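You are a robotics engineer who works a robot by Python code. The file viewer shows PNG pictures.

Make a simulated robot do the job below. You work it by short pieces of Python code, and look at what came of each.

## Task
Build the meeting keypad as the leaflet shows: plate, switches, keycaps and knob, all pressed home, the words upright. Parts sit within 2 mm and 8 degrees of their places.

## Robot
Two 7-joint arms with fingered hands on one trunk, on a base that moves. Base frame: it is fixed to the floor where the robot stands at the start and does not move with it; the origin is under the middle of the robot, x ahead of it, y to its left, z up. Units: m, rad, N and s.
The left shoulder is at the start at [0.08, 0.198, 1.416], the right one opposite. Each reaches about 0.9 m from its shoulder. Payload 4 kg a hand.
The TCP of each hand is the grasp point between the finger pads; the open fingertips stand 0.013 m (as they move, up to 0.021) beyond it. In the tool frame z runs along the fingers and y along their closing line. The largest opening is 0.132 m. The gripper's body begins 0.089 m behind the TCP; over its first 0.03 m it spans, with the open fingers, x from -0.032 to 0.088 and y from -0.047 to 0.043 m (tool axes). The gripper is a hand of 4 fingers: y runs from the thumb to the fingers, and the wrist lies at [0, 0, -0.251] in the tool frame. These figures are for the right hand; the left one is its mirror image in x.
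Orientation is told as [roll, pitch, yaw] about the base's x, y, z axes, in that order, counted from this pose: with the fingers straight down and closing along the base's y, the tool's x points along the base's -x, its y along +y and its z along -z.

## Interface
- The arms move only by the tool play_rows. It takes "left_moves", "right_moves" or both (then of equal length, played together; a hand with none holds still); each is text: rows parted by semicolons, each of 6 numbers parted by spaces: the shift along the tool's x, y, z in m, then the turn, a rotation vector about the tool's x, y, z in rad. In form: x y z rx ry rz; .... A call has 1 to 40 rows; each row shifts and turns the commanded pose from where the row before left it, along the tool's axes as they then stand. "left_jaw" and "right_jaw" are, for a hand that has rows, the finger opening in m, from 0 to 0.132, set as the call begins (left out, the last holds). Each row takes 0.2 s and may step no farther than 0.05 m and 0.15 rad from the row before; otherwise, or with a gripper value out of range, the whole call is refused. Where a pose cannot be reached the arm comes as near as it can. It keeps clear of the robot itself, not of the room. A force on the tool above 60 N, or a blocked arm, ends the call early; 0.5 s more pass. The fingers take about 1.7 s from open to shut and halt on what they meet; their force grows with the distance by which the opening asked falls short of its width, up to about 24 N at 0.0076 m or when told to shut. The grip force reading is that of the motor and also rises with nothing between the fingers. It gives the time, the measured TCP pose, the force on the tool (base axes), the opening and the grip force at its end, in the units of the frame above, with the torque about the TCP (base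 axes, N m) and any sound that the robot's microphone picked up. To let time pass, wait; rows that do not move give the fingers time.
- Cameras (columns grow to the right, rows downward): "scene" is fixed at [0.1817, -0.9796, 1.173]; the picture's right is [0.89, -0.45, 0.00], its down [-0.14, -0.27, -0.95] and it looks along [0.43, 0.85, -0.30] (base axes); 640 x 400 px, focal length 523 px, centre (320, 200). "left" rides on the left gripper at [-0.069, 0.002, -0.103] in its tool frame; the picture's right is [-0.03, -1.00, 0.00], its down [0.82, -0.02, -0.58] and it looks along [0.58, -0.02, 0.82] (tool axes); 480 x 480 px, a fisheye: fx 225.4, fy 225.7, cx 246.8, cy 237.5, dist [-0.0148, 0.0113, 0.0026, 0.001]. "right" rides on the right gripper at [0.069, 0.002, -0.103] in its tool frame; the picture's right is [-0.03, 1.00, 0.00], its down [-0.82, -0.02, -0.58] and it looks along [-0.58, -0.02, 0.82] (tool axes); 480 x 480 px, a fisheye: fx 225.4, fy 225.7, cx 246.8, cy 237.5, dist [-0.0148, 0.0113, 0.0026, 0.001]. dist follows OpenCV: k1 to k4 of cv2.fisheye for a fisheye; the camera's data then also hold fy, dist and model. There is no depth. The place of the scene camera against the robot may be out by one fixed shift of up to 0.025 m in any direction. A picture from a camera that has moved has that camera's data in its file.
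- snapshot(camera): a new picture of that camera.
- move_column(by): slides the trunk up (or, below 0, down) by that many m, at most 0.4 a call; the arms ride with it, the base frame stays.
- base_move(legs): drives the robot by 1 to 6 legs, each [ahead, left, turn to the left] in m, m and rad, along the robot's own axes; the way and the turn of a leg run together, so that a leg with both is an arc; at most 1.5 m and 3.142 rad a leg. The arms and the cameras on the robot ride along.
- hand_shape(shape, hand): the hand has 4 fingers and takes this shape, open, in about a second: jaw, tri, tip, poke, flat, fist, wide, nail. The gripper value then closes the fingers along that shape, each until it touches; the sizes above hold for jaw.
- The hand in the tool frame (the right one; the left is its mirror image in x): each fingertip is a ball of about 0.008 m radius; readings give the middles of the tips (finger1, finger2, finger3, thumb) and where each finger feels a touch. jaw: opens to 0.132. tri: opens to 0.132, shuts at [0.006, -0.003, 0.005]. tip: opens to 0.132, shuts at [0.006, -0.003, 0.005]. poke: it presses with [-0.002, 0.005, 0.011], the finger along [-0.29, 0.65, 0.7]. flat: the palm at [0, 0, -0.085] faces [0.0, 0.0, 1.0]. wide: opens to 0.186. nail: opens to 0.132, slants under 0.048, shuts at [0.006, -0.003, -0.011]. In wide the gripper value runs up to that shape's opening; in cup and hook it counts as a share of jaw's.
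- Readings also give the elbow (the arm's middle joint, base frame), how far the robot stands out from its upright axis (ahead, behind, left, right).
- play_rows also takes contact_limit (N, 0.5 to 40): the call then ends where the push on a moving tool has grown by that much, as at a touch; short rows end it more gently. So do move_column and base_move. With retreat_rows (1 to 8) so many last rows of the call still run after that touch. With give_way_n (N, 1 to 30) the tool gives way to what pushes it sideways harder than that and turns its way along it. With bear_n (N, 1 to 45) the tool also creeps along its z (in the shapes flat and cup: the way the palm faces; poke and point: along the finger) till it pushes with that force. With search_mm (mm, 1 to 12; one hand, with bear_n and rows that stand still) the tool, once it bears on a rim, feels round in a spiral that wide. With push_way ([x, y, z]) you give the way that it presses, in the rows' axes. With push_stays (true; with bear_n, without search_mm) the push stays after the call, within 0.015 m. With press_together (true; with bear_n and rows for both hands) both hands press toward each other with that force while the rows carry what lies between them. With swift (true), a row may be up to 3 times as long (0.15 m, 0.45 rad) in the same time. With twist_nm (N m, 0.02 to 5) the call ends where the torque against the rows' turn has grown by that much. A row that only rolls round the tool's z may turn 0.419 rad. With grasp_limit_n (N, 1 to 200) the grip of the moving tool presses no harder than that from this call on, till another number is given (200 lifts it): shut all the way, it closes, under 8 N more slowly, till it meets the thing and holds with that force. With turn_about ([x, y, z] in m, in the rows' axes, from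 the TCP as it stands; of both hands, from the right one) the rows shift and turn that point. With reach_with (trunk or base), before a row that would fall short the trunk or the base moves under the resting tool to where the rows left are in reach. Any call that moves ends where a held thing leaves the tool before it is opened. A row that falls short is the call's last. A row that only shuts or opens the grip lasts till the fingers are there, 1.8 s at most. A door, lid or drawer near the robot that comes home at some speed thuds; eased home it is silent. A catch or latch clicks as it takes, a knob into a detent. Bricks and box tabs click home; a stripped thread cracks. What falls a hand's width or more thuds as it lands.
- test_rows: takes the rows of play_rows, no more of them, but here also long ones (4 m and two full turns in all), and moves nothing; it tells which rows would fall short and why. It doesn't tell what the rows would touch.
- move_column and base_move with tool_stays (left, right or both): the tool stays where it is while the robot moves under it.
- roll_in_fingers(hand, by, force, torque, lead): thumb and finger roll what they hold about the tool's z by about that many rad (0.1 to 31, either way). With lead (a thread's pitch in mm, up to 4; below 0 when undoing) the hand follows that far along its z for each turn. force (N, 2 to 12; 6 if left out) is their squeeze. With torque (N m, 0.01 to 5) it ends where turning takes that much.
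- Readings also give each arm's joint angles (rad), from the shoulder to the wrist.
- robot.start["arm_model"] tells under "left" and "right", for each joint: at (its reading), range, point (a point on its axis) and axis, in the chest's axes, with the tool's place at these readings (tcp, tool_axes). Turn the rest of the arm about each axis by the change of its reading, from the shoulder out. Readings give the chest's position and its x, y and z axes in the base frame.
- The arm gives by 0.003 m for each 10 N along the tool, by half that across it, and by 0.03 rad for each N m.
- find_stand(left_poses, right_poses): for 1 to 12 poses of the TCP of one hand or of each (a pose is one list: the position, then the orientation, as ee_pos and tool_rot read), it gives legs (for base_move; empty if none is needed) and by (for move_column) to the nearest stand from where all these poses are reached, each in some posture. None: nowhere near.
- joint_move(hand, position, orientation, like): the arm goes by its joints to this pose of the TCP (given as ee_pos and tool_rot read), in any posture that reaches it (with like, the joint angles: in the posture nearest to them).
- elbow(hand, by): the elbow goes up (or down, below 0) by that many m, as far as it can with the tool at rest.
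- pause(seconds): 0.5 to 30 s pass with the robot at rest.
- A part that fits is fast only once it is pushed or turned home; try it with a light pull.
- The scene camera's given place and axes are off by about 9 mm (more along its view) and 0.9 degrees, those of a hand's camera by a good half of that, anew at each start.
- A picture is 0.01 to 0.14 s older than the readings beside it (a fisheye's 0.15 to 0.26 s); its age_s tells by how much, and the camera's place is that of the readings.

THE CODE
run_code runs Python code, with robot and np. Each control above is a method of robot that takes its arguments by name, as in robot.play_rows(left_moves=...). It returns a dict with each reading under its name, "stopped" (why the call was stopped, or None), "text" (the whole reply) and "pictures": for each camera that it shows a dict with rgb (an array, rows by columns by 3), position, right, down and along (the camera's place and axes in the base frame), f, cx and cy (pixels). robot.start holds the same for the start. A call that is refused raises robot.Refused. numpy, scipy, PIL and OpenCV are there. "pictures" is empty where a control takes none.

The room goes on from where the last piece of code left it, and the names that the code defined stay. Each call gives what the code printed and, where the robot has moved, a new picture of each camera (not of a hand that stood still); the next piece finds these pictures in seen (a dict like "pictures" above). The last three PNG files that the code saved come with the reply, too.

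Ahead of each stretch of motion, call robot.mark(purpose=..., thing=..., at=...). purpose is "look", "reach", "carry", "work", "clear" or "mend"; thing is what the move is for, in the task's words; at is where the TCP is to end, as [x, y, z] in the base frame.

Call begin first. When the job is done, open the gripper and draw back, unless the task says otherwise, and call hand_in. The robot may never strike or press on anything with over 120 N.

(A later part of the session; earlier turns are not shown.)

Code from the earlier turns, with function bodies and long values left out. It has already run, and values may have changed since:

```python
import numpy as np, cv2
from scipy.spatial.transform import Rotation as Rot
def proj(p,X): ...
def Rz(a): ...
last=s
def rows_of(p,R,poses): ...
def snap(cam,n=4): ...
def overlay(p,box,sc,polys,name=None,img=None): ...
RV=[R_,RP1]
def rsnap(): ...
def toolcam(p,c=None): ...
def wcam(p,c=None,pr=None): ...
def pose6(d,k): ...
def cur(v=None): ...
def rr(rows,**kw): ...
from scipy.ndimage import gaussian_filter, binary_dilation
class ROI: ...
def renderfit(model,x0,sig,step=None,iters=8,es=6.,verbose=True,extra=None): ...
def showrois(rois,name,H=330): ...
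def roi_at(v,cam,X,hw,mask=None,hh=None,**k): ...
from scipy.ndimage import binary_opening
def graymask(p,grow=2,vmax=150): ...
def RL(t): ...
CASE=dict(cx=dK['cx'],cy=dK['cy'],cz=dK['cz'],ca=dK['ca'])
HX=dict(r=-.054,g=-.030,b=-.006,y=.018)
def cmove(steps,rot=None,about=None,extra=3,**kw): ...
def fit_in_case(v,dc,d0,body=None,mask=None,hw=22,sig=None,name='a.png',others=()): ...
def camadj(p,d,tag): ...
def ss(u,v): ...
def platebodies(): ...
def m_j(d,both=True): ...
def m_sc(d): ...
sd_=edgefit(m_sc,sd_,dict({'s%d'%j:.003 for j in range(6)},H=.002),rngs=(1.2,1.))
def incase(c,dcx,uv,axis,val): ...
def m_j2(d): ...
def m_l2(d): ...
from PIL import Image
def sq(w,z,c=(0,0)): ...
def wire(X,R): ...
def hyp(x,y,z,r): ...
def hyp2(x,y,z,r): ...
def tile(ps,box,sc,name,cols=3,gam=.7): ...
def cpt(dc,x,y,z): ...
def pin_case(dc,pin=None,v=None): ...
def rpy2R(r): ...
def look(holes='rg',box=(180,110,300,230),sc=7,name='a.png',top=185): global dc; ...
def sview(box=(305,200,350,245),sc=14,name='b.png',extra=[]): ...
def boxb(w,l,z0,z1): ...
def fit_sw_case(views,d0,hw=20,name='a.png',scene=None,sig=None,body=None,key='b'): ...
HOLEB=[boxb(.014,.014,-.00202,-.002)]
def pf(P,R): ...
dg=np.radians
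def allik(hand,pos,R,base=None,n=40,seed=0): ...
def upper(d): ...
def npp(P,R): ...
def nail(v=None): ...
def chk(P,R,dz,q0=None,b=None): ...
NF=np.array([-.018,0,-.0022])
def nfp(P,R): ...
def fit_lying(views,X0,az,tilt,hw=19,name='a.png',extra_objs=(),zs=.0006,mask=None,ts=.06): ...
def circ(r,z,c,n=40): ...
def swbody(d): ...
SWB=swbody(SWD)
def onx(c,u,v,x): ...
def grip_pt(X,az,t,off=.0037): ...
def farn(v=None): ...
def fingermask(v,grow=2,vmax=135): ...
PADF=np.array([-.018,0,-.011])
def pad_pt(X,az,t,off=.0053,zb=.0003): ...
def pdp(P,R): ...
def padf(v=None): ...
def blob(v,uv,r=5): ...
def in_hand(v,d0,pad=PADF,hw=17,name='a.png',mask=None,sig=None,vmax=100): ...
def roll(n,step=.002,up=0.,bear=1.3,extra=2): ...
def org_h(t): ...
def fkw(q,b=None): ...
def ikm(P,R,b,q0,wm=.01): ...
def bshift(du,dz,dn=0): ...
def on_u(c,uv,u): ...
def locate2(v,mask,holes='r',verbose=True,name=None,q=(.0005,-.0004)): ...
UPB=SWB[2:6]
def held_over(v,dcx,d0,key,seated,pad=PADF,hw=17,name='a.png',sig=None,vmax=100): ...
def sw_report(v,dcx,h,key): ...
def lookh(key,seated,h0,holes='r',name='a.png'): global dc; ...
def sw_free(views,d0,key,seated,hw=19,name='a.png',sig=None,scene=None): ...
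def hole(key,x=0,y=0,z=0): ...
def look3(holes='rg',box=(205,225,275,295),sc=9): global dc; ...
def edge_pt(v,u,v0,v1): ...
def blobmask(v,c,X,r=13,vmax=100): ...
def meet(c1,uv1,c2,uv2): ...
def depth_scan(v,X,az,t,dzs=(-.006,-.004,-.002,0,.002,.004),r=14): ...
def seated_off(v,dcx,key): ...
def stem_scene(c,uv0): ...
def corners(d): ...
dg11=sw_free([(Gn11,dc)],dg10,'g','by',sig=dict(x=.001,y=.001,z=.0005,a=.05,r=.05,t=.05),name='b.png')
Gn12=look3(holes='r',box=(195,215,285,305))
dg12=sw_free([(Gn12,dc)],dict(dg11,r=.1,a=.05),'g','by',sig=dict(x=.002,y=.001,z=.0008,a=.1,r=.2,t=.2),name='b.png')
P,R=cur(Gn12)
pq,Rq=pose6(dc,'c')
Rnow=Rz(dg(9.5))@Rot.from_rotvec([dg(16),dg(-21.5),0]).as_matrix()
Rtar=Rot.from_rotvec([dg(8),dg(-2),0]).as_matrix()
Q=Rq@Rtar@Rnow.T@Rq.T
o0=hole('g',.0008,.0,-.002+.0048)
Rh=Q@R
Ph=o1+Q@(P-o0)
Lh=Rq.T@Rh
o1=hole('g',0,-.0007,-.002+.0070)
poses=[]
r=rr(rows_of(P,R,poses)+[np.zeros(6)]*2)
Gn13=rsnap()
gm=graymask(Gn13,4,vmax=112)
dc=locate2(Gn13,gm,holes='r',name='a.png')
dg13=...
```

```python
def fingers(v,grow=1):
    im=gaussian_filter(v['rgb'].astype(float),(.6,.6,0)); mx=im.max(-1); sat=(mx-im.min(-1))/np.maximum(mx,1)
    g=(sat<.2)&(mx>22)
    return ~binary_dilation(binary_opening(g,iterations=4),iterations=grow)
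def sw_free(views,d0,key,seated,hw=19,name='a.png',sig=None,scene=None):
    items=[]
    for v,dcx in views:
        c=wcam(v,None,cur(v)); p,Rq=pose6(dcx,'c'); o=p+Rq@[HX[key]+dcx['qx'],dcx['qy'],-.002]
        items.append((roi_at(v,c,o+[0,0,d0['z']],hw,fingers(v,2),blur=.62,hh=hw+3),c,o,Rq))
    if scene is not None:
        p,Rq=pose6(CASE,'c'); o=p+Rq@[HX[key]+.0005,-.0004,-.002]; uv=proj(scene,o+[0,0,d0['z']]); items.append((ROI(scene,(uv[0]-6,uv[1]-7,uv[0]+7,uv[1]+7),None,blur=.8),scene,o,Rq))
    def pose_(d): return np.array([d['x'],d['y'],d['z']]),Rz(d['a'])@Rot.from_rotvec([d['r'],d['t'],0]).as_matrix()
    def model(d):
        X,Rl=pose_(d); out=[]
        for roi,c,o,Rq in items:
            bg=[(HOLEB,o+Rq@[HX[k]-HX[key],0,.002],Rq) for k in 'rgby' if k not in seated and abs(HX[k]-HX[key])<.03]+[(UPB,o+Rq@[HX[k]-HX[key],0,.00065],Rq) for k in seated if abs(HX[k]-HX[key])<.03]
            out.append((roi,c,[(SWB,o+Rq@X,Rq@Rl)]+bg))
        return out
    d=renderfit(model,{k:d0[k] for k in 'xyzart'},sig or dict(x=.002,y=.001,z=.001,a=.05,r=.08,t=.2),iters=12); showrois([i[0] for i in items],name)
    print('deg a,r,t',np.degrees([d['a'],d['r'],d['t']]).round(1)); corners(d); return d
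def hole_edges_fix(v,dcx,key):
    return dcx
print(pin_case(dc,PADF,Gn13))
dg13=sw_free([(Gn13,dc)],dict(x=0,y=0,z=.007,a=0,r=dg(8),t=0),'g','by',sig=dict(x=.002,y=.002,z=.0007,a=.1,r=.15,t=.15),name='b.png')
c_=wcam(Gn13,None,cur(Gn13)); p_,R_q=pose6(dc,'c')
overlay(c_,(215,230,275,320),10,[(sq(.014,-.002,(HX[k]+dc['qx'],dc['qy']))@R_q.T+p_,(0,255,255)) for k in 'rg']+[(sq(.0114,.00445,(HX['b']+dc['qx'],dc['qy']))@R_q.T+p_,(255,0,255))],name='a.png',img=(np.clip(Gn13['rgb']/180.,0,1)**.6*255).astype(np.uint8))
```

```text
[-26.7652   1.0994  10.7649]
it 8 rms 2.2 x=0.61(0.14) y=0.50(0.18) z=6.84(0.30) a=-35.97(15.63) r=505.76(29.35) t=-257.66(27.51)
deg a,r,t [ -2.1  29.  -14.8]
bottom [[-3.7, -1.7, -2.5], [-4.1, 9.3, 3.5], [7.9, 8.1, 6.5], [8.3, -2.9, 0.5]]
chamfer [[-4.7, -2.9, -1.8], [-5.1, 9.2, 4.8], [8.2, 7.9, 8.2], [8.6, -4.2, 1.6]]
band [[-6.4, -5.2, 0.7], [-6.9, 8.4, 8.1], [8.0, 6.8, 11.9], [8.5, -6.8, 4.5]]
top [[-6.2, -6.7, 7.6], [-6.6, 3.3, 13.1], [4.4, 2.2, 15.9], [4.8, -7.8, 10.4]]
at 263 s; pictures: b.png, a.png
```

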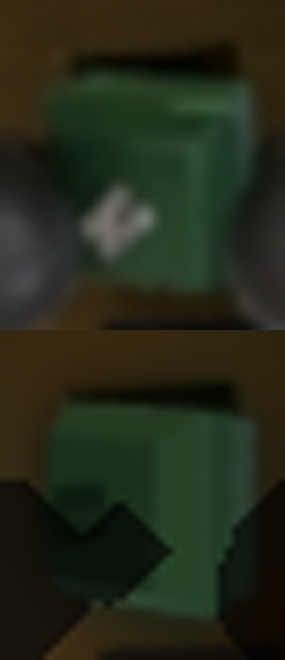

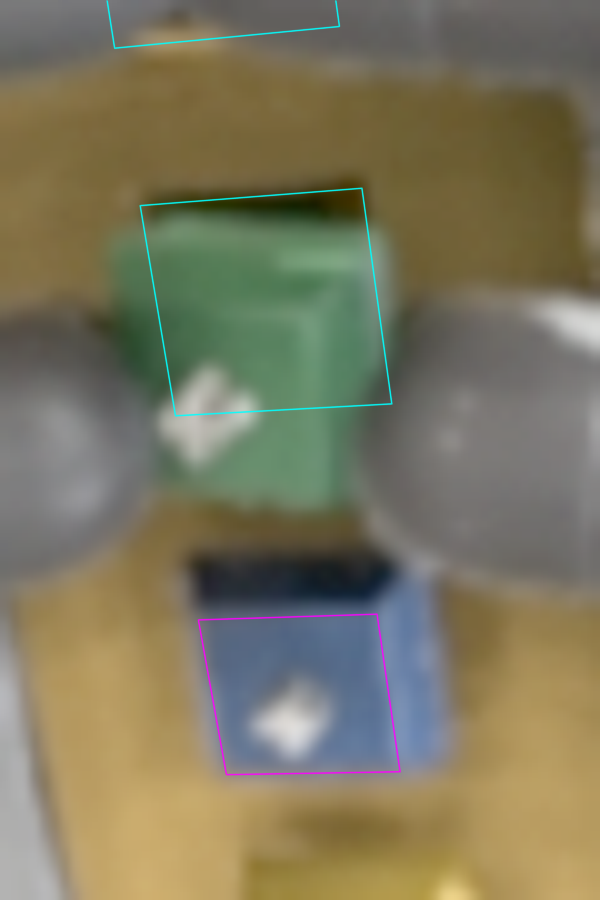

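```python
def fingers(v,grow=1):
    c=toolcam(v); m=np.ones((480,480),np.uint8)
    for tip in v['tips']:
        s_=np.sign(tip[1]); 
        for f in np.linspace(0,1,12):
            X=np.array(tip)+f*np.array([0,s_*.021,-.007]); uv=proj(c,X); rad=225*np.arcsin(.0079/np.linalg.norm(X-c['position']))+grow
            cv2.circle(m,(int(uv[0]*16),int(uv[1]*16)),int(rad*16),0,-1,8,4)
    return m>0
def tie(v,dcx,key):
    c=wcam(v,None,cur(v)); p,Rq=pose6(dcx,'c'); o=p+Rq@[HX[key]+dcx['qx'],dcx['qy'],-.00135]; roi=roi_at(v,c,o+[0,0,.003],15,fingers(v,2),blur=.62,hh=14)
    d=renderfit(lambda d:[(roi,c,[(UPB,o+Rq@[d['x'],d['y'],0],Rq)])],dict(x=0,y=0),dict(x=.002,y=.002),iters=8); sh=Rq@[d['x'],d['y'],0]
    return dict(dcx,cx=dcx['cx']+sh[0],cy=dcx['cy']+sh[1])
dc=tie(Gn13,dc,'b')
dg13=sw_free([(Gn13,dc)],dict(x=0.001,y=0,z=.007,a=0,r=dg(10),t=0),'g','by',sig=dict(x=.002,y=.002,z=.0005,a=.1,r=.1,t=.1),name='b.png')
dc12=dict(dc,cx=.60807,cy=-.13711,cz=.8234,ca=1.322); dc12=tie(Gn12,dc12,'b')
dg12=sw_free([(Gn12,dc12)],dg11,'g','by',sig=dict(x=.002,y=.002,z=.0005,a=.1,r=.1,t=.1),name='a.png')
```

```text
it 1 rms 3.6 x=0.05(0.06) y=-0.08(0.07)
it 6 rms 2.5 x=0.85(0.16) y=1.29(0.19) z=7.02(0.30) a=-51.69(18.75) r=222.30(27.52) t=85.69(24.07)
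deg a,r,t [-3.  12.7  4.9]
bottom [[-6.2, -3.2, 0.6], [-5.4, 8.9, 3.3], [7.0, 8.4, 2.3], [6.3, -3.8, -0.5]]
chamfer [[-6.8, -4.2, 1.9], [-5.9, 9.3, 4.9], [7.8, 8.7, 3.8], [7.0, -4.8, 0.7]]
band [[-7.4, -5.8, 5.3], [-6.5, 9.3, 8.7], [9.0, 8.7, 7.4], [8.1, -6.4, 4.0]]
top [[-4.7, -5.3, 11.9], [-4.1, 5.8, 14.4], [7.3, 5.3, 13.4], [6.6, -5.8, 10.9]]
it 4 rms 4.4 x=-0.54(0.07) y=0.29(0.05)
it 5 rms 2.6 x=-0.11(0.31) y=0.60(0.16) z=5.08(0.35) a=195.07(17.34) r=352.68(19.69) t=-266.03(26.55)
deg a,r,t [ 11.2  20.2 -15.2]
bottom [[-3.6, -3.8, -3.9], [-6.4, 7.6, 0.4], [5.5, 9.4, 3.6], [8.4, -2.0, -0.6]]
chamfer [[-4.3, -5.0, -2.9], [-7.5, 7.6, 1.8], [5.7, 9.5, 5.3], [8.9, -3.1, 0.6]]
band [[-5.6, -7.3, -0.2], [-9.2, 6.8, 5.1], [5.7, 9.0, 9.1], [9.2, -5.1, 3.8]]
top [[-5.3, -7.6, 6.9], [-7.9, 2.8, 10.8], [3.0, 4.4, 13.7], [5.6, -6.0, 9.8]]
at 263 s; pictures: b.png, a.png
```

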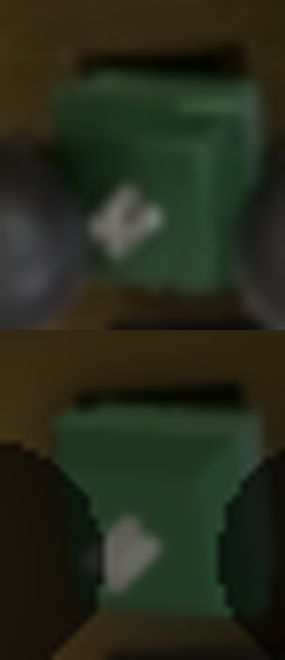

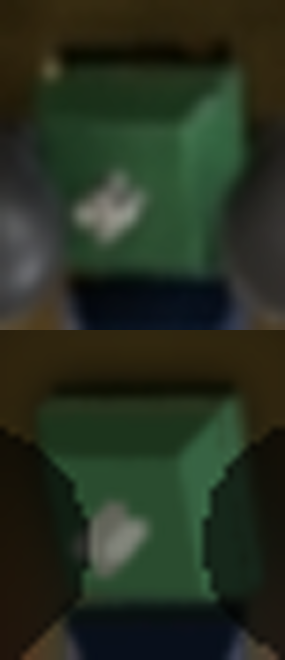

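```python
def sw_wire(d,dcx,key,col=(255,0,255)):
    p,Rq=pose6(dcx,'c'); o=p+Rq@[HX[key]+dcx['qx'],dcx['qy'],-.002]; X=np.array([d['x'],d['y'],d['z']]); Rl=Rz(d['a'])@Rot.from_rotvec([d['r'],d['t'],0]).as_matrix()
    L=[sq(.0125,-.00575)[3:5],sq(.0138,-.0043)[3:5],sq(.0155,-.00065)[3:5],sq(.0155,.002)[2:5],sq(.0114,.0058),np.array([[0,0,.010]])]
    return [((l@Rl.T+X)@Rq.T+o,col) for l in L]
v=snap('right',16); v.update({k:Gn13[k] for k in ('tcp','R','tips')}); c_=wcam(v,None,cur(Gn13)); p_,R_q=pose6(dc,'c'); img=(np.clip(v['rgb']/130.,0,1)**.75*255).astype(np.uint8)
A=overlay(c_,(220,243,260,287),18,[],img=img)
B_=overlay(c_,(220,243,260,287),18,[(sq(.014,-.002,(HX['g']+dc['qx'],dc['qy']))@R_q.T+p_,(0,255,255))]+sw_wire(dg13,dc,'g'),img=img)
Image.fromarray(np.hstack([A,B_])).save('a.png'); print(R_q.T@(c_['position']-p_))
s=snap('scene',16); cs_=camadj(s,sd_,'s'); img=(np.clip(s['rgb']/170.,0,1)**.8*255).astype(np.uint8); dS_=dict(CASE,qx=dc['qx'],qy=dc['qy']); pS,RS=pose6(CASE,'c')
A=overlay(cs_,(320,222,342,242),32,[],img=img); B_=overlay(cs_,(320,222,342,242),32,[(sq(.014,-.002,(HX[k]+dc['qx'],dc['qy']))@RS.T+pS,(0,255,255)) for k in 'rg']+sw_wire(dg13,dS_,'g'),img=img)
Image.fromarray(np.hstack([A,B_])).save('b.png')
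```

```text
[-0.073   0.0346  0.1256]
at 263 s; pictures: a.png, b.png
```

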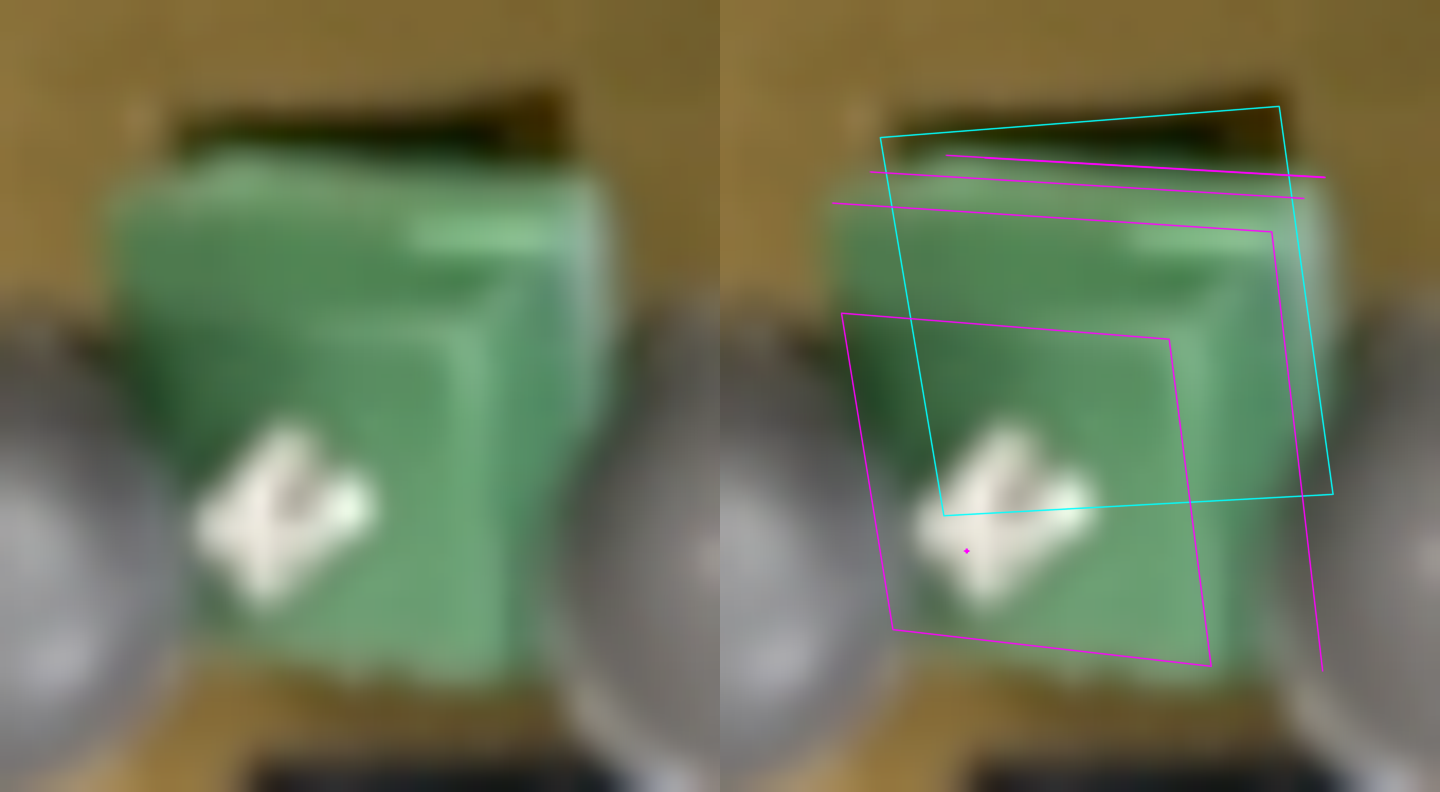

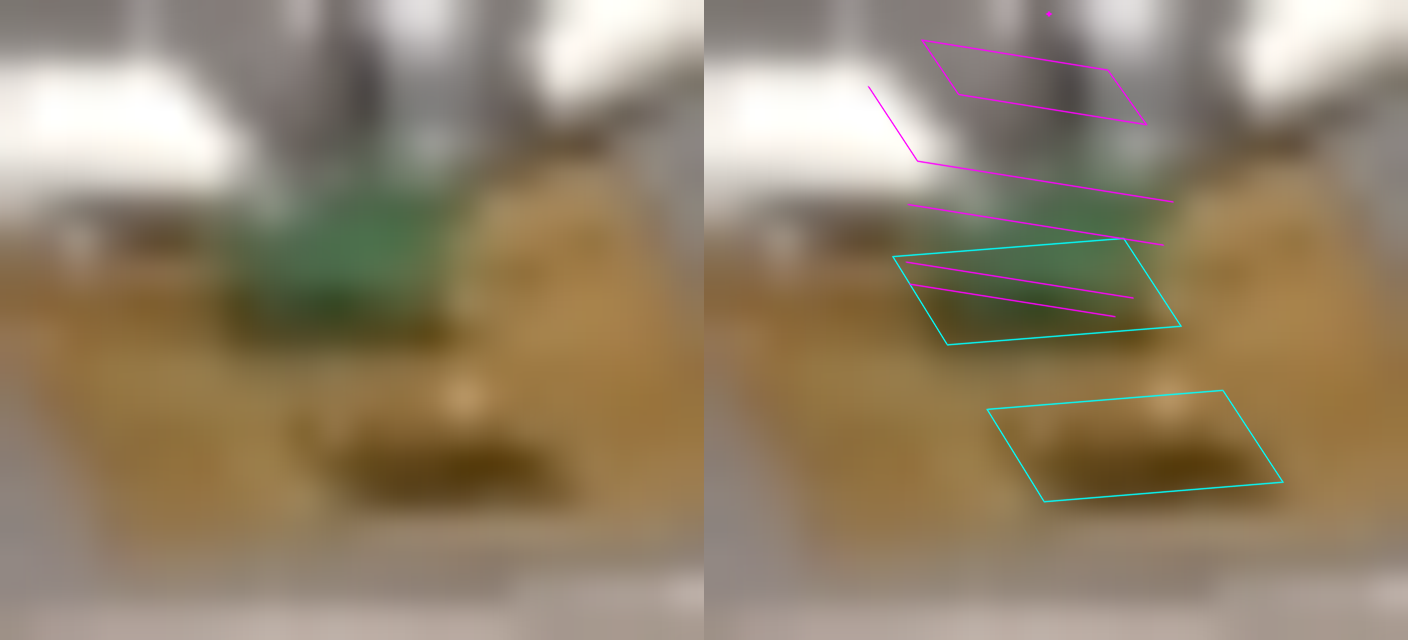

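```python
import inspect,time
v=rsnap(); s=snap('scene')
print(dg13)
from PIL import Image
Image.fromarray(cv2.resize(v['rgb'][150:390,120:360],None,fx=4,fy=4,interpolation=cv2.INTER_CUBIC)).save('a.png')
uv=proj(s,cpt(CASE,-.03,0,0)); print(uv)
x,y=int(uv[0]),int(uv[1])
Image.fromarray(cv2.resize(s['rgb'][y-40:y+30,x-50:x+50],None,fx=9,fy=9,interpolation=cv2.INTER_CUBIC)).save('b.png')
print(last['text'])
```

```text
{'x': np.float64(0.0008476072276928791), 'y': np.float64(0.0012856105560505266), 'z': np.float64(0.0070167284903832295), 'a': np.float64(-0.051694931235552695), 'r': np.float64(0.22230153717162063), 't': np.float64(0.08569116355884152), '_cost': np.float64(94.7378635156505)}
[322.5195 232.0143]
time: 262.5
left_ee_pos: [0.4933, 0.4764, 0.9401]
left_tool_rot: [0.002, 0.002, 2.737]
left_force: [-0.2, 1.0, 0.4]
left_mean force: [-0.22, -0.21, 0.3]
left_wrist_torque: [0.02, -0.01, 0.01]
left_width: 0.0992
left_finger_force: 0.0
left_shape: jaw
left_fingertips: [[-0.0182, 0.0579, 0.0064], [0.0184, 0.0576, 0.006], [0.0183, -0.0576, 0.0052], [-0.0184, -0.0575, 0.0049]]
left_joint angles: [1.134, -0.679, 1.382, 1.299, 2.018, 2.676, -0.829]
left_elbow: [0.3017, 0.2551, 1.0966]
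right_ee_pos: [0.592, -0.1841, 0.8307]
right_tool_rot: [-0.199, 0.38, 1.137]
right_force: [0.5, -0.4, -0.3]
right_mean force: [-0.37, 0.29, 0.05]
right_wrist_torque: [0.02, 0.02, -0.02]
right_width: 0.0035
right_finger_force: 3.6
right_shape: nail
right_fingertips: [[0.0182, 0.0049, -0.0108], [-0.018, 0.0138, -0.0112], [-0.0182, -0.0134, -0.0109], [0.0182, -0.0078, -0.0106]]
right_touch: [-, [-0.0191, 0.0076, -0.0089], [-0.0185, -0.008, -0.0075], -]
right_joint angles: [-0.438, 0.002, 0.459, 1.321, 1.88, 2.276, -0.354]
right_elbow: [0.2833, -0.1354, 1.0337]
right joints allow a turn about the tool's z of: [3.316, -2.793]
trunk travel left (down, up): [-0.743, 0.097]
robot x, y, heading: [0.1527, 0.0587, -0.265]
stands out: [0.553, 0.275, 0.569, 0.287]
chest position: [0.1548, 0.061, 1.3345]
chest axes: [[0.9649, -0.2624, -0.0012], [0.2624, 0.9649, -0.0009], [0.0014, 0.0005, 1.0]]
stops so far: 1
at 263 s; pictures: a.png, b.png
```

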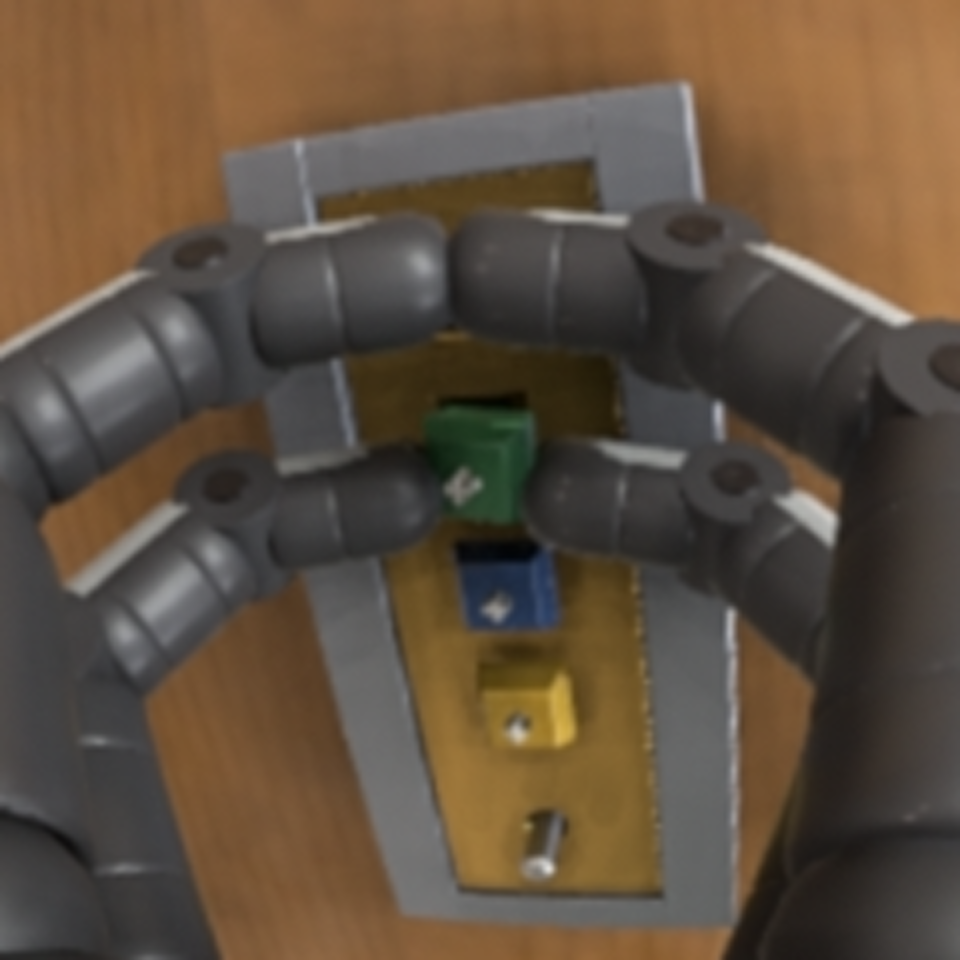

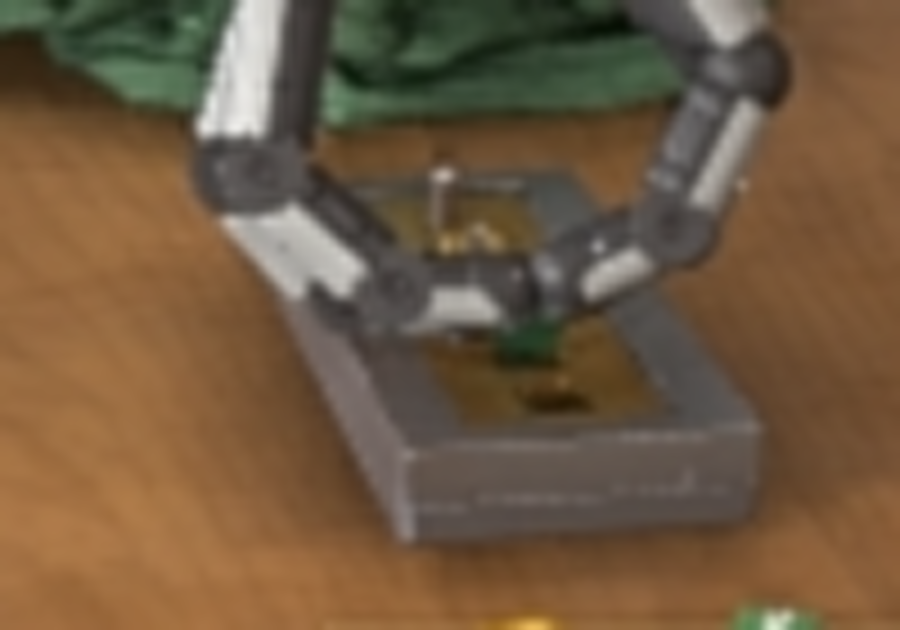

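```python
print(dc)
d=sw_free([(v,dc)],dg13,'g','by',scene=s)
print(pin_case(dc,PADF,v),pin_case(dc,NF,v))
```

```text
{'cx': np.float64(0.6069631768183053), 'cy': np.float64(-0.13825128385481572), 'cz': np.float64(0.8230276296565533), 'ca': np.float64(1.324811177960726), 'cr': np.float64(2.6071585432323738e-05), 'cp': np.float64(4.282976645735645e-05), 'qx': np.float64(0.0005), 'qy': np.float64(-0.0004)}
it 1 rms 3.1 x=0.82(0.12) y=1.19(0.16) z=7.28(0.24) a=-53.22(15.76) r=198.16(21.02) t=67.59(17.70)
deg a,r,t [-3.  11.4  3.9]
bottom [[-6.1, -3.5, 0.8], [-5.4, 8.7, 3.3], [7.1, 8.2, 2.5], [6.4, -4.1, 0.0]]
chamfer [[-6.7, -4.4, 2.2], [-5.9, 9.1, 4.9], [7.9, 8.5, 4.0], [7.1, -5.0, 1.3]]
band [[-7.4, -5.9, 5.6], [-6.5, 9.3, 8.7], [9.0, 8.5, 7.6], [8.1, -6.6, 4.6]]
top [[-4.9, -5.3, 12.2], [-4.2, 5.9, 14.5], [7.2, 5.3, 13.7], [6.5, -5.8, 11.4]]
[-26.8105   1.1838  10.7649] [-30.2796   0.0845   2.7526]
at 263 s; pictures: a.png
```

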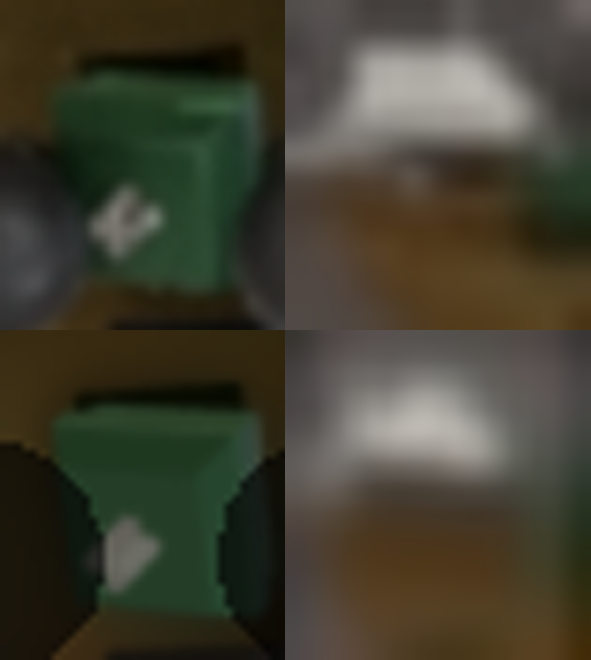

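```python
dg14=d
P,R=cur(); 
# pivot at the switch's foot
p,Rq=pose6(dc,'c'); o=p+Rq@[HX['g']+dc['qx'],dc['qy'],-.002]
foot=o+Rq@np.array([.0005,.0023,.0016]); ab=R.T@(foot-P)
robot.mark(purpose='carry',thing='green switch',at=(P+Rq@[0,-.002,0]).round(4).tolist())
cmove([[-.0002,-.001,0],[-.0002,-.001,0]],rot=[0,np.radians(-3),np.radians(2.7)],about=ab,extra=3)
v=rsnap()
d0=dict(dg14); d0['y']-=.002; d0['a']+=.047; d0['t']-=.05
dg15=sw_free([(v,dc)],d0,'g','by')
print(pin_case(dc,PADF,v),pin_case(dc,NF,v))
```

```text
t 263.6 pinch [ 0.6235 -0.0319  0.8318] rot [-0.186, 0.333, 1.184] F [-1.6, 0.2, 0.1] mean [-1.43, 0.26, 0.0] w 0.0034 g 3.9 q7 -0.389
  | right_touch: [-, [-0.019, 0.0078, -0.0066], [-0.0159, -0.0066, -0.0062], -]
it 4 rms 3.1 x=0.94(0.15) y=-1.40(0.18) z=7.05(0.30) a=-41.39(17.58) r=287.77(22.77) t=119.88(18.53)
deg a,r,t [-2.4 16.5  6.9]
bottom [[-6.2, -5.6, 0.5], [-5.5, 6.4, 4.1], [6.9, 6.1, 2.6], [6.2, -5.9, -0.9]]
chamfer [[-6.8, -6.6, 1.8], [-6.0, 6.6, 5.7], [7.7, 6.3, 4.1], [6.9, -6.9, 0.2]]
band [[-7.3, -8.4, 5.2], [-6.4, 6.4, 9.5], [9.0, 6.0, 7.7], [8.1, -8.8, 3.3]]
top [[-4.4, -8.4, 11.6], [-3.8, 2.5, 14.9], [7.5, 2.2, 13.5], [6.9, -8.7, 10.3]]
[-27.1263  -2.2857  11.8966] [-30.1433  -3.5094   3.721 ]
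at 264 s; pictures: scene, a.png
```

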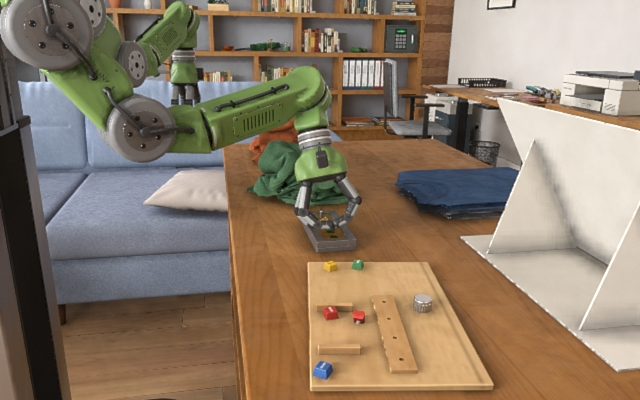

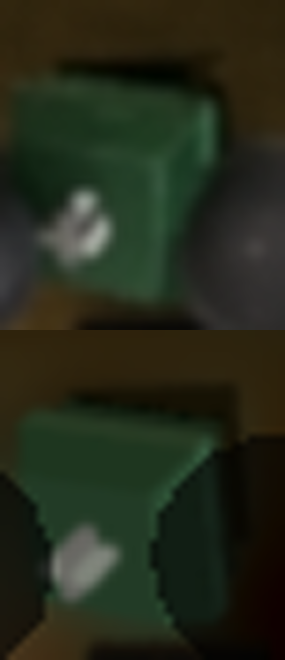

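```python
tile([RV[-2],RV[-1]],(200,230,290,320),7,'a.png',cols=2)
gm=graymask(v,4,vmax=112); gm[:198]=True; gm[300:385,200:300]=True
dc2=locate2(v,gm,holes='',name='b.png'); print(dc2)
```

```text
n 44 of 44 rms px 0.19 cx=608.75(0.07) cy=-137.84(0.07) cz=823.10(0.20) ca=1322.00(1.49) cr=-0.14(3.00) cp=0.02(2.71) qx=0.50(0.20) qy=-0.40(0.20)
{'cx': np.float64(0.6087515564358139), 'cy': np.float64(-0.13783954004181273), 'cz': np.float64(0.8230951331693906), 'ca': np.float64(1.3219977411363257), 'cr': np.float64(-0.00013838376574941134), 'cp': np.float64(2.2398448836920523e-05), 'qx': np.float64(0.0005), 'qy': np.float64(-0.0004)}
at 264 s; pictures: a.png, b.png
```

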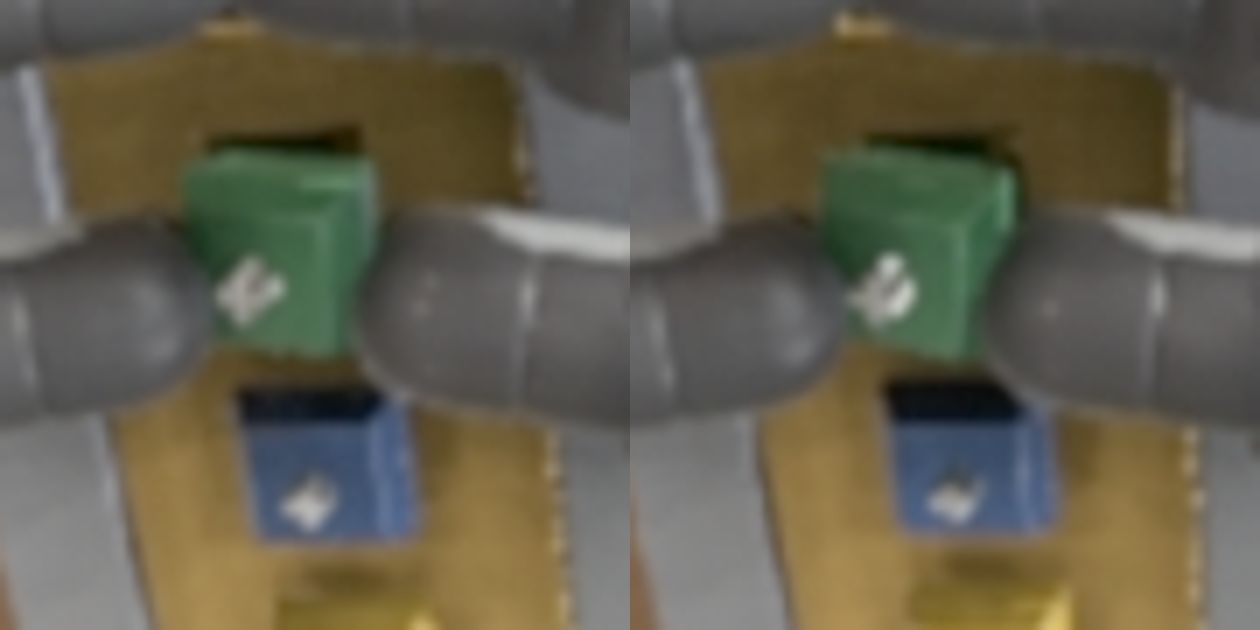

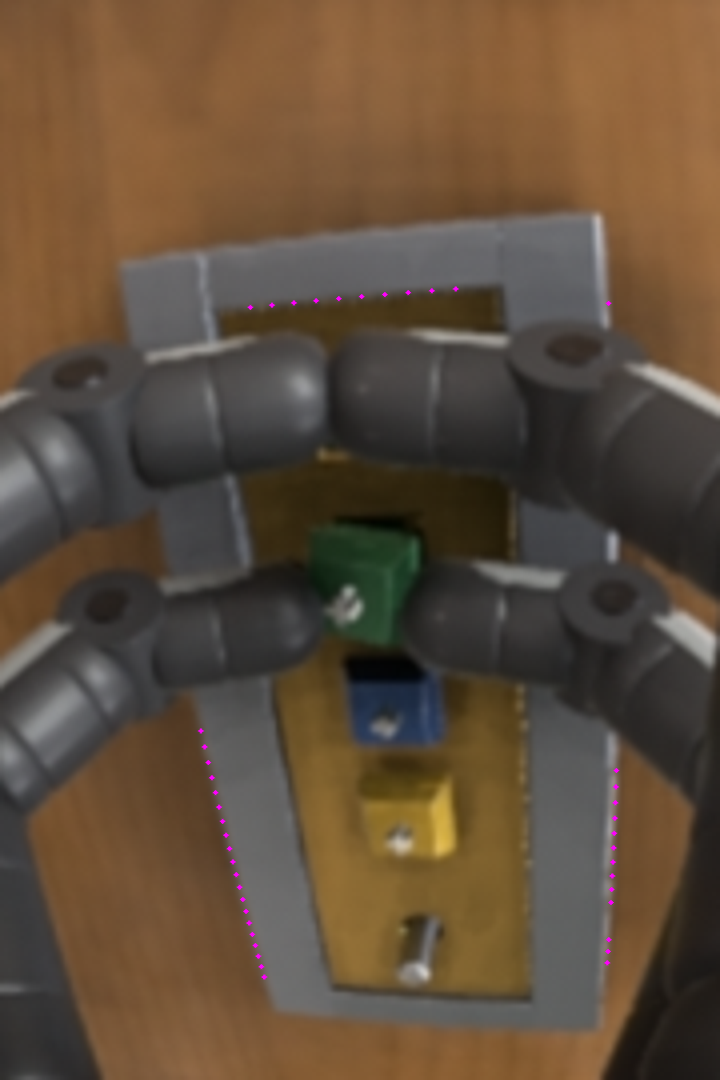

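```python
s2=snap('scene')
tile([s,s2],(290,200,370,262),8,'b.png',cols=2)
a=s['rgb'][235:258,305:362].astype(np.float32).mean(-1); b=s2['rgb'][235:258,305:362].astype(np.float32).mean(-1)
wm=np.eye(2,3,dtype=np.float32); cc,wm=cv2.findTransformECC(a,b,wm,cv2.MOTION_TRANSLATION); print(cc,wm[:,2])
d0=dict(dg14); d0['y']-=.001; d0['t']-=.03
dg15=sw_free([(v,dc2)],d0,'g','by')
print(pin_case(dc2,PADF,v),pin_case(dc2,NF,v))
```

```text
0.9872089890565017 [-0.1574  0.0193]
it 3 rms 3.2 x=0.47(0.18) y=-0.30(0.21) z=7.16(0.34) a=-67.53(18.63) r=220.83(24.08) t=65.32(18.75)
deg a,r,t [-3.9 12.7  3.7]
bottom [[-6.5, -4.7, 0.6], [-5.6, 7.4, 3.3], [6.9, 6.7, 2.5], [6.0, -5.5, -0.2]]
chamfer [[-7.1, -5.6, 1.9], [-6.1, 7.8, 4.9], [7.6, 7.0, 4.0], [6.6, -6.5, 1.0]]
band [[-7.8, -7.2, 5.3], [-6.7, 7.9, 8.7], [8.7, 6.9, 7.7], [7.6, -8.2, 4.3]]
top [[-5.3, -6.8, 11.9], [-4.5, 4.3, 14.4], [6.9, 3.6, 13.7], [6.0, -7.5, 11.2]]
[-27.959   -0.7321  11.8295] [-30.9726  -1.9629   3.6538]
at 264 s; pictures: b.png, a.png
```

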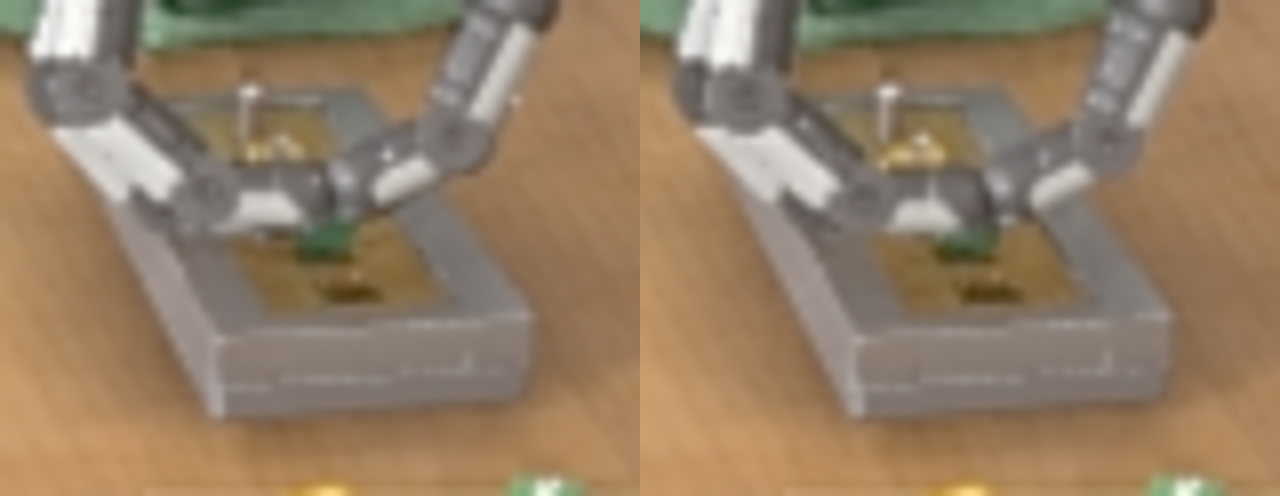

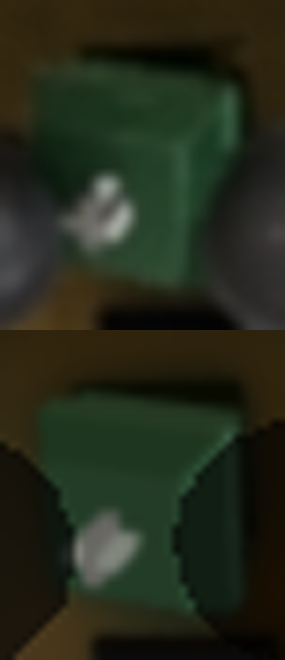

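```python
dc=dc2
res=[]
for a0,r0,t0 in [(-.15,.22,.06),(-.07,.3,.2),(-.15,.3,-.1),(-.2,.15,.1)]:
    d0=dict(dg15); d0.update(a=a0,r=r0,t=t0)
    d=sw_free([(v,dc)],d0,'g','by',sig=dict(x=.002,y=.002,z=.001,a=.2,r=.2,t=.3)); res.append(d); print(d['_cost'])
best=min(res,key=lambda d:d['_cost'])
c=wcam(v,None,cur(v))
p,Rq=pose6(dc,'c'); o=p+Rq@[HX['g']+dc['qx'],dc['qy'],-.002]
img=(np.clip(v['rgb']/200,0,1)**.6*255).astype(np.uint8)
im1=overlay(c,(215,235,275,295),12,sw_wire(best,dc,'g')+[(sq(.014,0)@Rq.T+o,(0,255,255))],img=img)
im2=overlay(c,(215,235,275,295),12,[],img=img)
Image.fromarray(np.hstack([im1,im2])).save('b.png')
```

```text
it 3 rms 3.2 x=0.75(0.17) y=-0.65(0.18) z=6.69(0.35) a=-91.23(19.73) r=199.97(24.58) t=63.66(17.47)
deg a,r,t [-5.2 11.5  3.6]
bottom [[-6.3, -5.1, 0.2], [-5.1, 7.1, 2.7], [7.3, 6.1, 1.9], [6.1, -6.1, -0.6]]
chamfer [[-7.0, -5.9, 1.6], [-5.6, 7.5, 4.3], [8.1, 6.4, 3.4], [6.8, -7.1, 0.7]]
band [[-7.7, -7.4, 5.0], [-6.2, 7.7, 8.1], [9.2, 6.4, 7.1], [7.7, -8.7, 4.0]]
top [[-5.2, -6.9, 11.6], [-4.1, 4.2, 13.9], [7.2, 3.2, 13.1], [6.1, -7.9, 10.9]]
127.17045528938216
it 3 rms 3.2 x=0.49(0.16) y=-0.40(0.19) z=7.09(0.28) a=-58.91(17.63) r=220.41(25.36) t=71.42(17.87)
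deg a,r,t [-3.4 12.6  4.1]
bottom [[-6.5, -4.9, 0.6], [-5.7, 7.3, 3.3], [6.8, 6.6, 2.4], [6.0, -5.5, -0.3]]
chamfer [[-7.1, -5.8, 1.9], [-6.2, 7.6, 4.9], [7.6, 6.9, 3.9], [6.7, -6.5, 0.9]]
band [[-7.8, -7.4, 5.3], [-6.8, 7.7, 8.7], [8.7, 6.9, 7.6], [7.7, -8.2, 4.2]]
top [[-5.2, -6.9, 11.9], [-4.5, 4.2, 14.4], [6.9, 3.6, 13.6], [6.1, -7.5, 11.1]]
128.4787129741453
it 6 rms 3.2 x=0.39(0.18) y=-0.38(0.17) z=7.32(0.35) a=-80.98(17.65) r=215.87(24.49) t=75.77(19.66)
deg a,r,t [-4.6 12.4  4.3]
bottom [[-6.7, -4.7, 0.9], [-5.6, 7.4, 3.5], [6.8, 6.5, 2.6], [5.7, -5.6, -0.1]]
chamfer [[-7.3, -5.6, 2.2], [-6.1, 7.8, 5.1], [7.6, 6.8, 4.1], [6.4, -6.6, 1.1]]
band [[-8.0, -7.2, 5.6], [-6.7, 7.9, 8.9], [8.7, 6.7, 7.8], [7.4, -8.3, 4.4]]
top [[-5.4, -6.8, 12.2], [-4.4, 4.3, 14.6], [6.9, 3.5, 13.8], [5.9, -7.6, 11.3]]
127.85297534735196
it 5 rms 3.2 x=0.33(0.17) y=-0.82(0.22) z=7.16(0.33) a=-121.58(18.15) r=141.36(26.41) t=61.52(21.53)
deg a,r,t [-7.   8.1  3.5]
bottom [[-6.9, -5.4, 1.0], [-5.3, 6.9, 2.7], [7.1, 5.4, 2.0], [5.5, -6.8, 0.2]]
chamfer [[-7.6, -6.2, 2.4], [-5.8, 7.4, 4.3], [7.8, 5.8, 3.5], [6.1, -7.8, 1.5]]
band [[-8.3, -7.4, 5.9], [-6.4, 7.8, 8.1], [9.0, 6.0, 7.1], [7.0, -9.2, 5.0]]
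top [[-5.8, -6.6, 12.4], [-4.4, 4.6, 14.0], [6.9, 3.3, 13.3], [5.5, -7.9, 11.7]]
127.28528785222669
at 264 s; pictures: a.png, b.png
```

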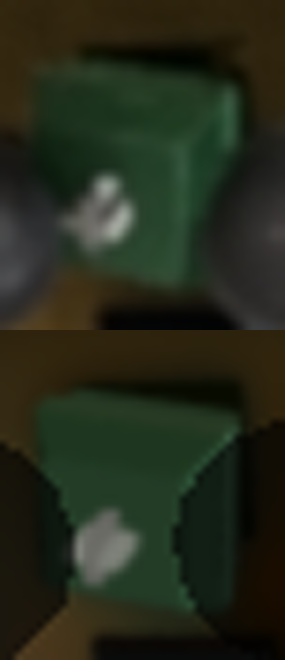

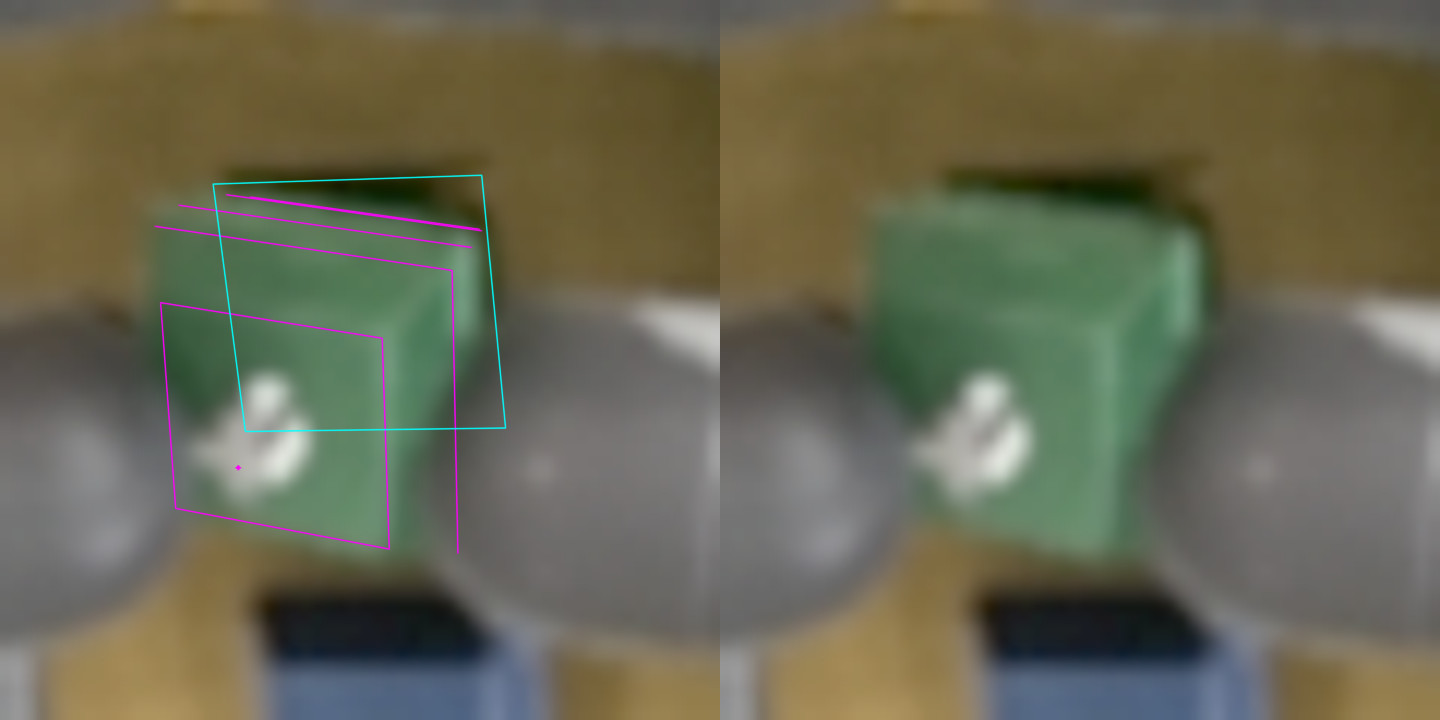

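```python
P,R=cur(v)
foot=o+Rq@np.array([.0003,.0007,.0013]); ab=R.T@(foot-P)
robot.mark(purpose='carry',thing='green switch',at=(P+[0,0,-.0014]).round(4).tolist())
cmove([[-.0001,0,-.0008],[-.0001,-.0004,-.0007]],rot=[0,0,np.radians(4)],about=ab,extra=3)
v=rsnap()
def relocate(v,holes=''):
    gm=graymask(v,4,vmax=112); gm[:198]=True; gm[300:385,200:300]=True
    return locate2(v,gm,holes=holes)
dc=relocate(v)
d0=dict(dg15); d0['y']-=.0005; d0['z']-=.001
dg16=sw_free([(v,dc)],d0,'g','by',sig=dict(x=.002,y=.002,z=.001,a=.1,r=.1,t=.2))
print(pin_case(dc,PADF,v),pin_case(dc,NF,v))
def showsw(v,d,key,name='b.png',box=(210,230,280,300)):
    c=wcam(v,None,cur(v)); p,Rq=pose6(dc,'c'); o=p+Rq@[HX[key]+dc['qx'],dc['qy'],-.002]
    img=(np.clip(v['rgb']/200,0,1)**.6*255).astype(np.uint8)
    im1=overlay(c,box,10,sw_wire(d,dc,key)+[(sq(.014,0)@Rq.T+o,(0,255,255))],img=img); im2=overlay(c,box,10,[],img=img)
    Image.fromarray(np.hstack([im1,im2])).save(name)
showsw(v,dg16,'g')
```

```text
t 264.7 pinch [ 0.6266 -0.0321  0.8301] rot [-0.196, 0.325, 1.254] F [-4.4, 1.3, 3.1] mean [-4.68, 1.45, 2.92] w 0.0038 g 3.8 q7 -0.422
  | right_touch: [-, [-0.0172, 0.0092, -0.0058], [-0.0169, -0.0059, -0.0053], -]
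n 39 of 42 rms px 0.19 cx=607.52(0.12) cy=-138.00(0.08) cz=823.13(0.22) ca=1322.35(2.91) cr=0.22(3.00) cp=0.45(2.89) qx=0.50(0.20) qy=-0.40(0.20)
it 3 rms 3.1 x=0.66(0.18) y=-0.59(0.22) z=6.24(0.32) a=-12.98(18.46) r=224.74(24.76) t=63.15(15.04)
deg a,r,t [-0.7 12.9  3.6]
bottom [[-6.0, -5.4, -0.4], [-5.8, 6.8, 2.4], [6.7, 6.7, 1.6], [6.4, -5.4, -1.1]]
chamfer [[-6.6, -6.3, 0.9], [-6.3, 7.1, 4.0], [7.4, 7.1, 3.2], [7.2, -6.4, 0.1]]
band [[-7.3, -8.0, 4.4], [-7.0, 7.2, 7.8], [8.5, 7.1, 6.8], [8.2, -8.0, 3.4]]
top [[-4.8, -7.4, 11.0], [-4.6, 3.7, 13.5], [6.8, 3.6, 12.8], [6.6, -7.5, 10.3]]
[-27.8084  -2.0964  10.3379] [-30.6692  -3.6008   2.153 ]
at 265 s; pictures: scene, right, a.png, b.png
```

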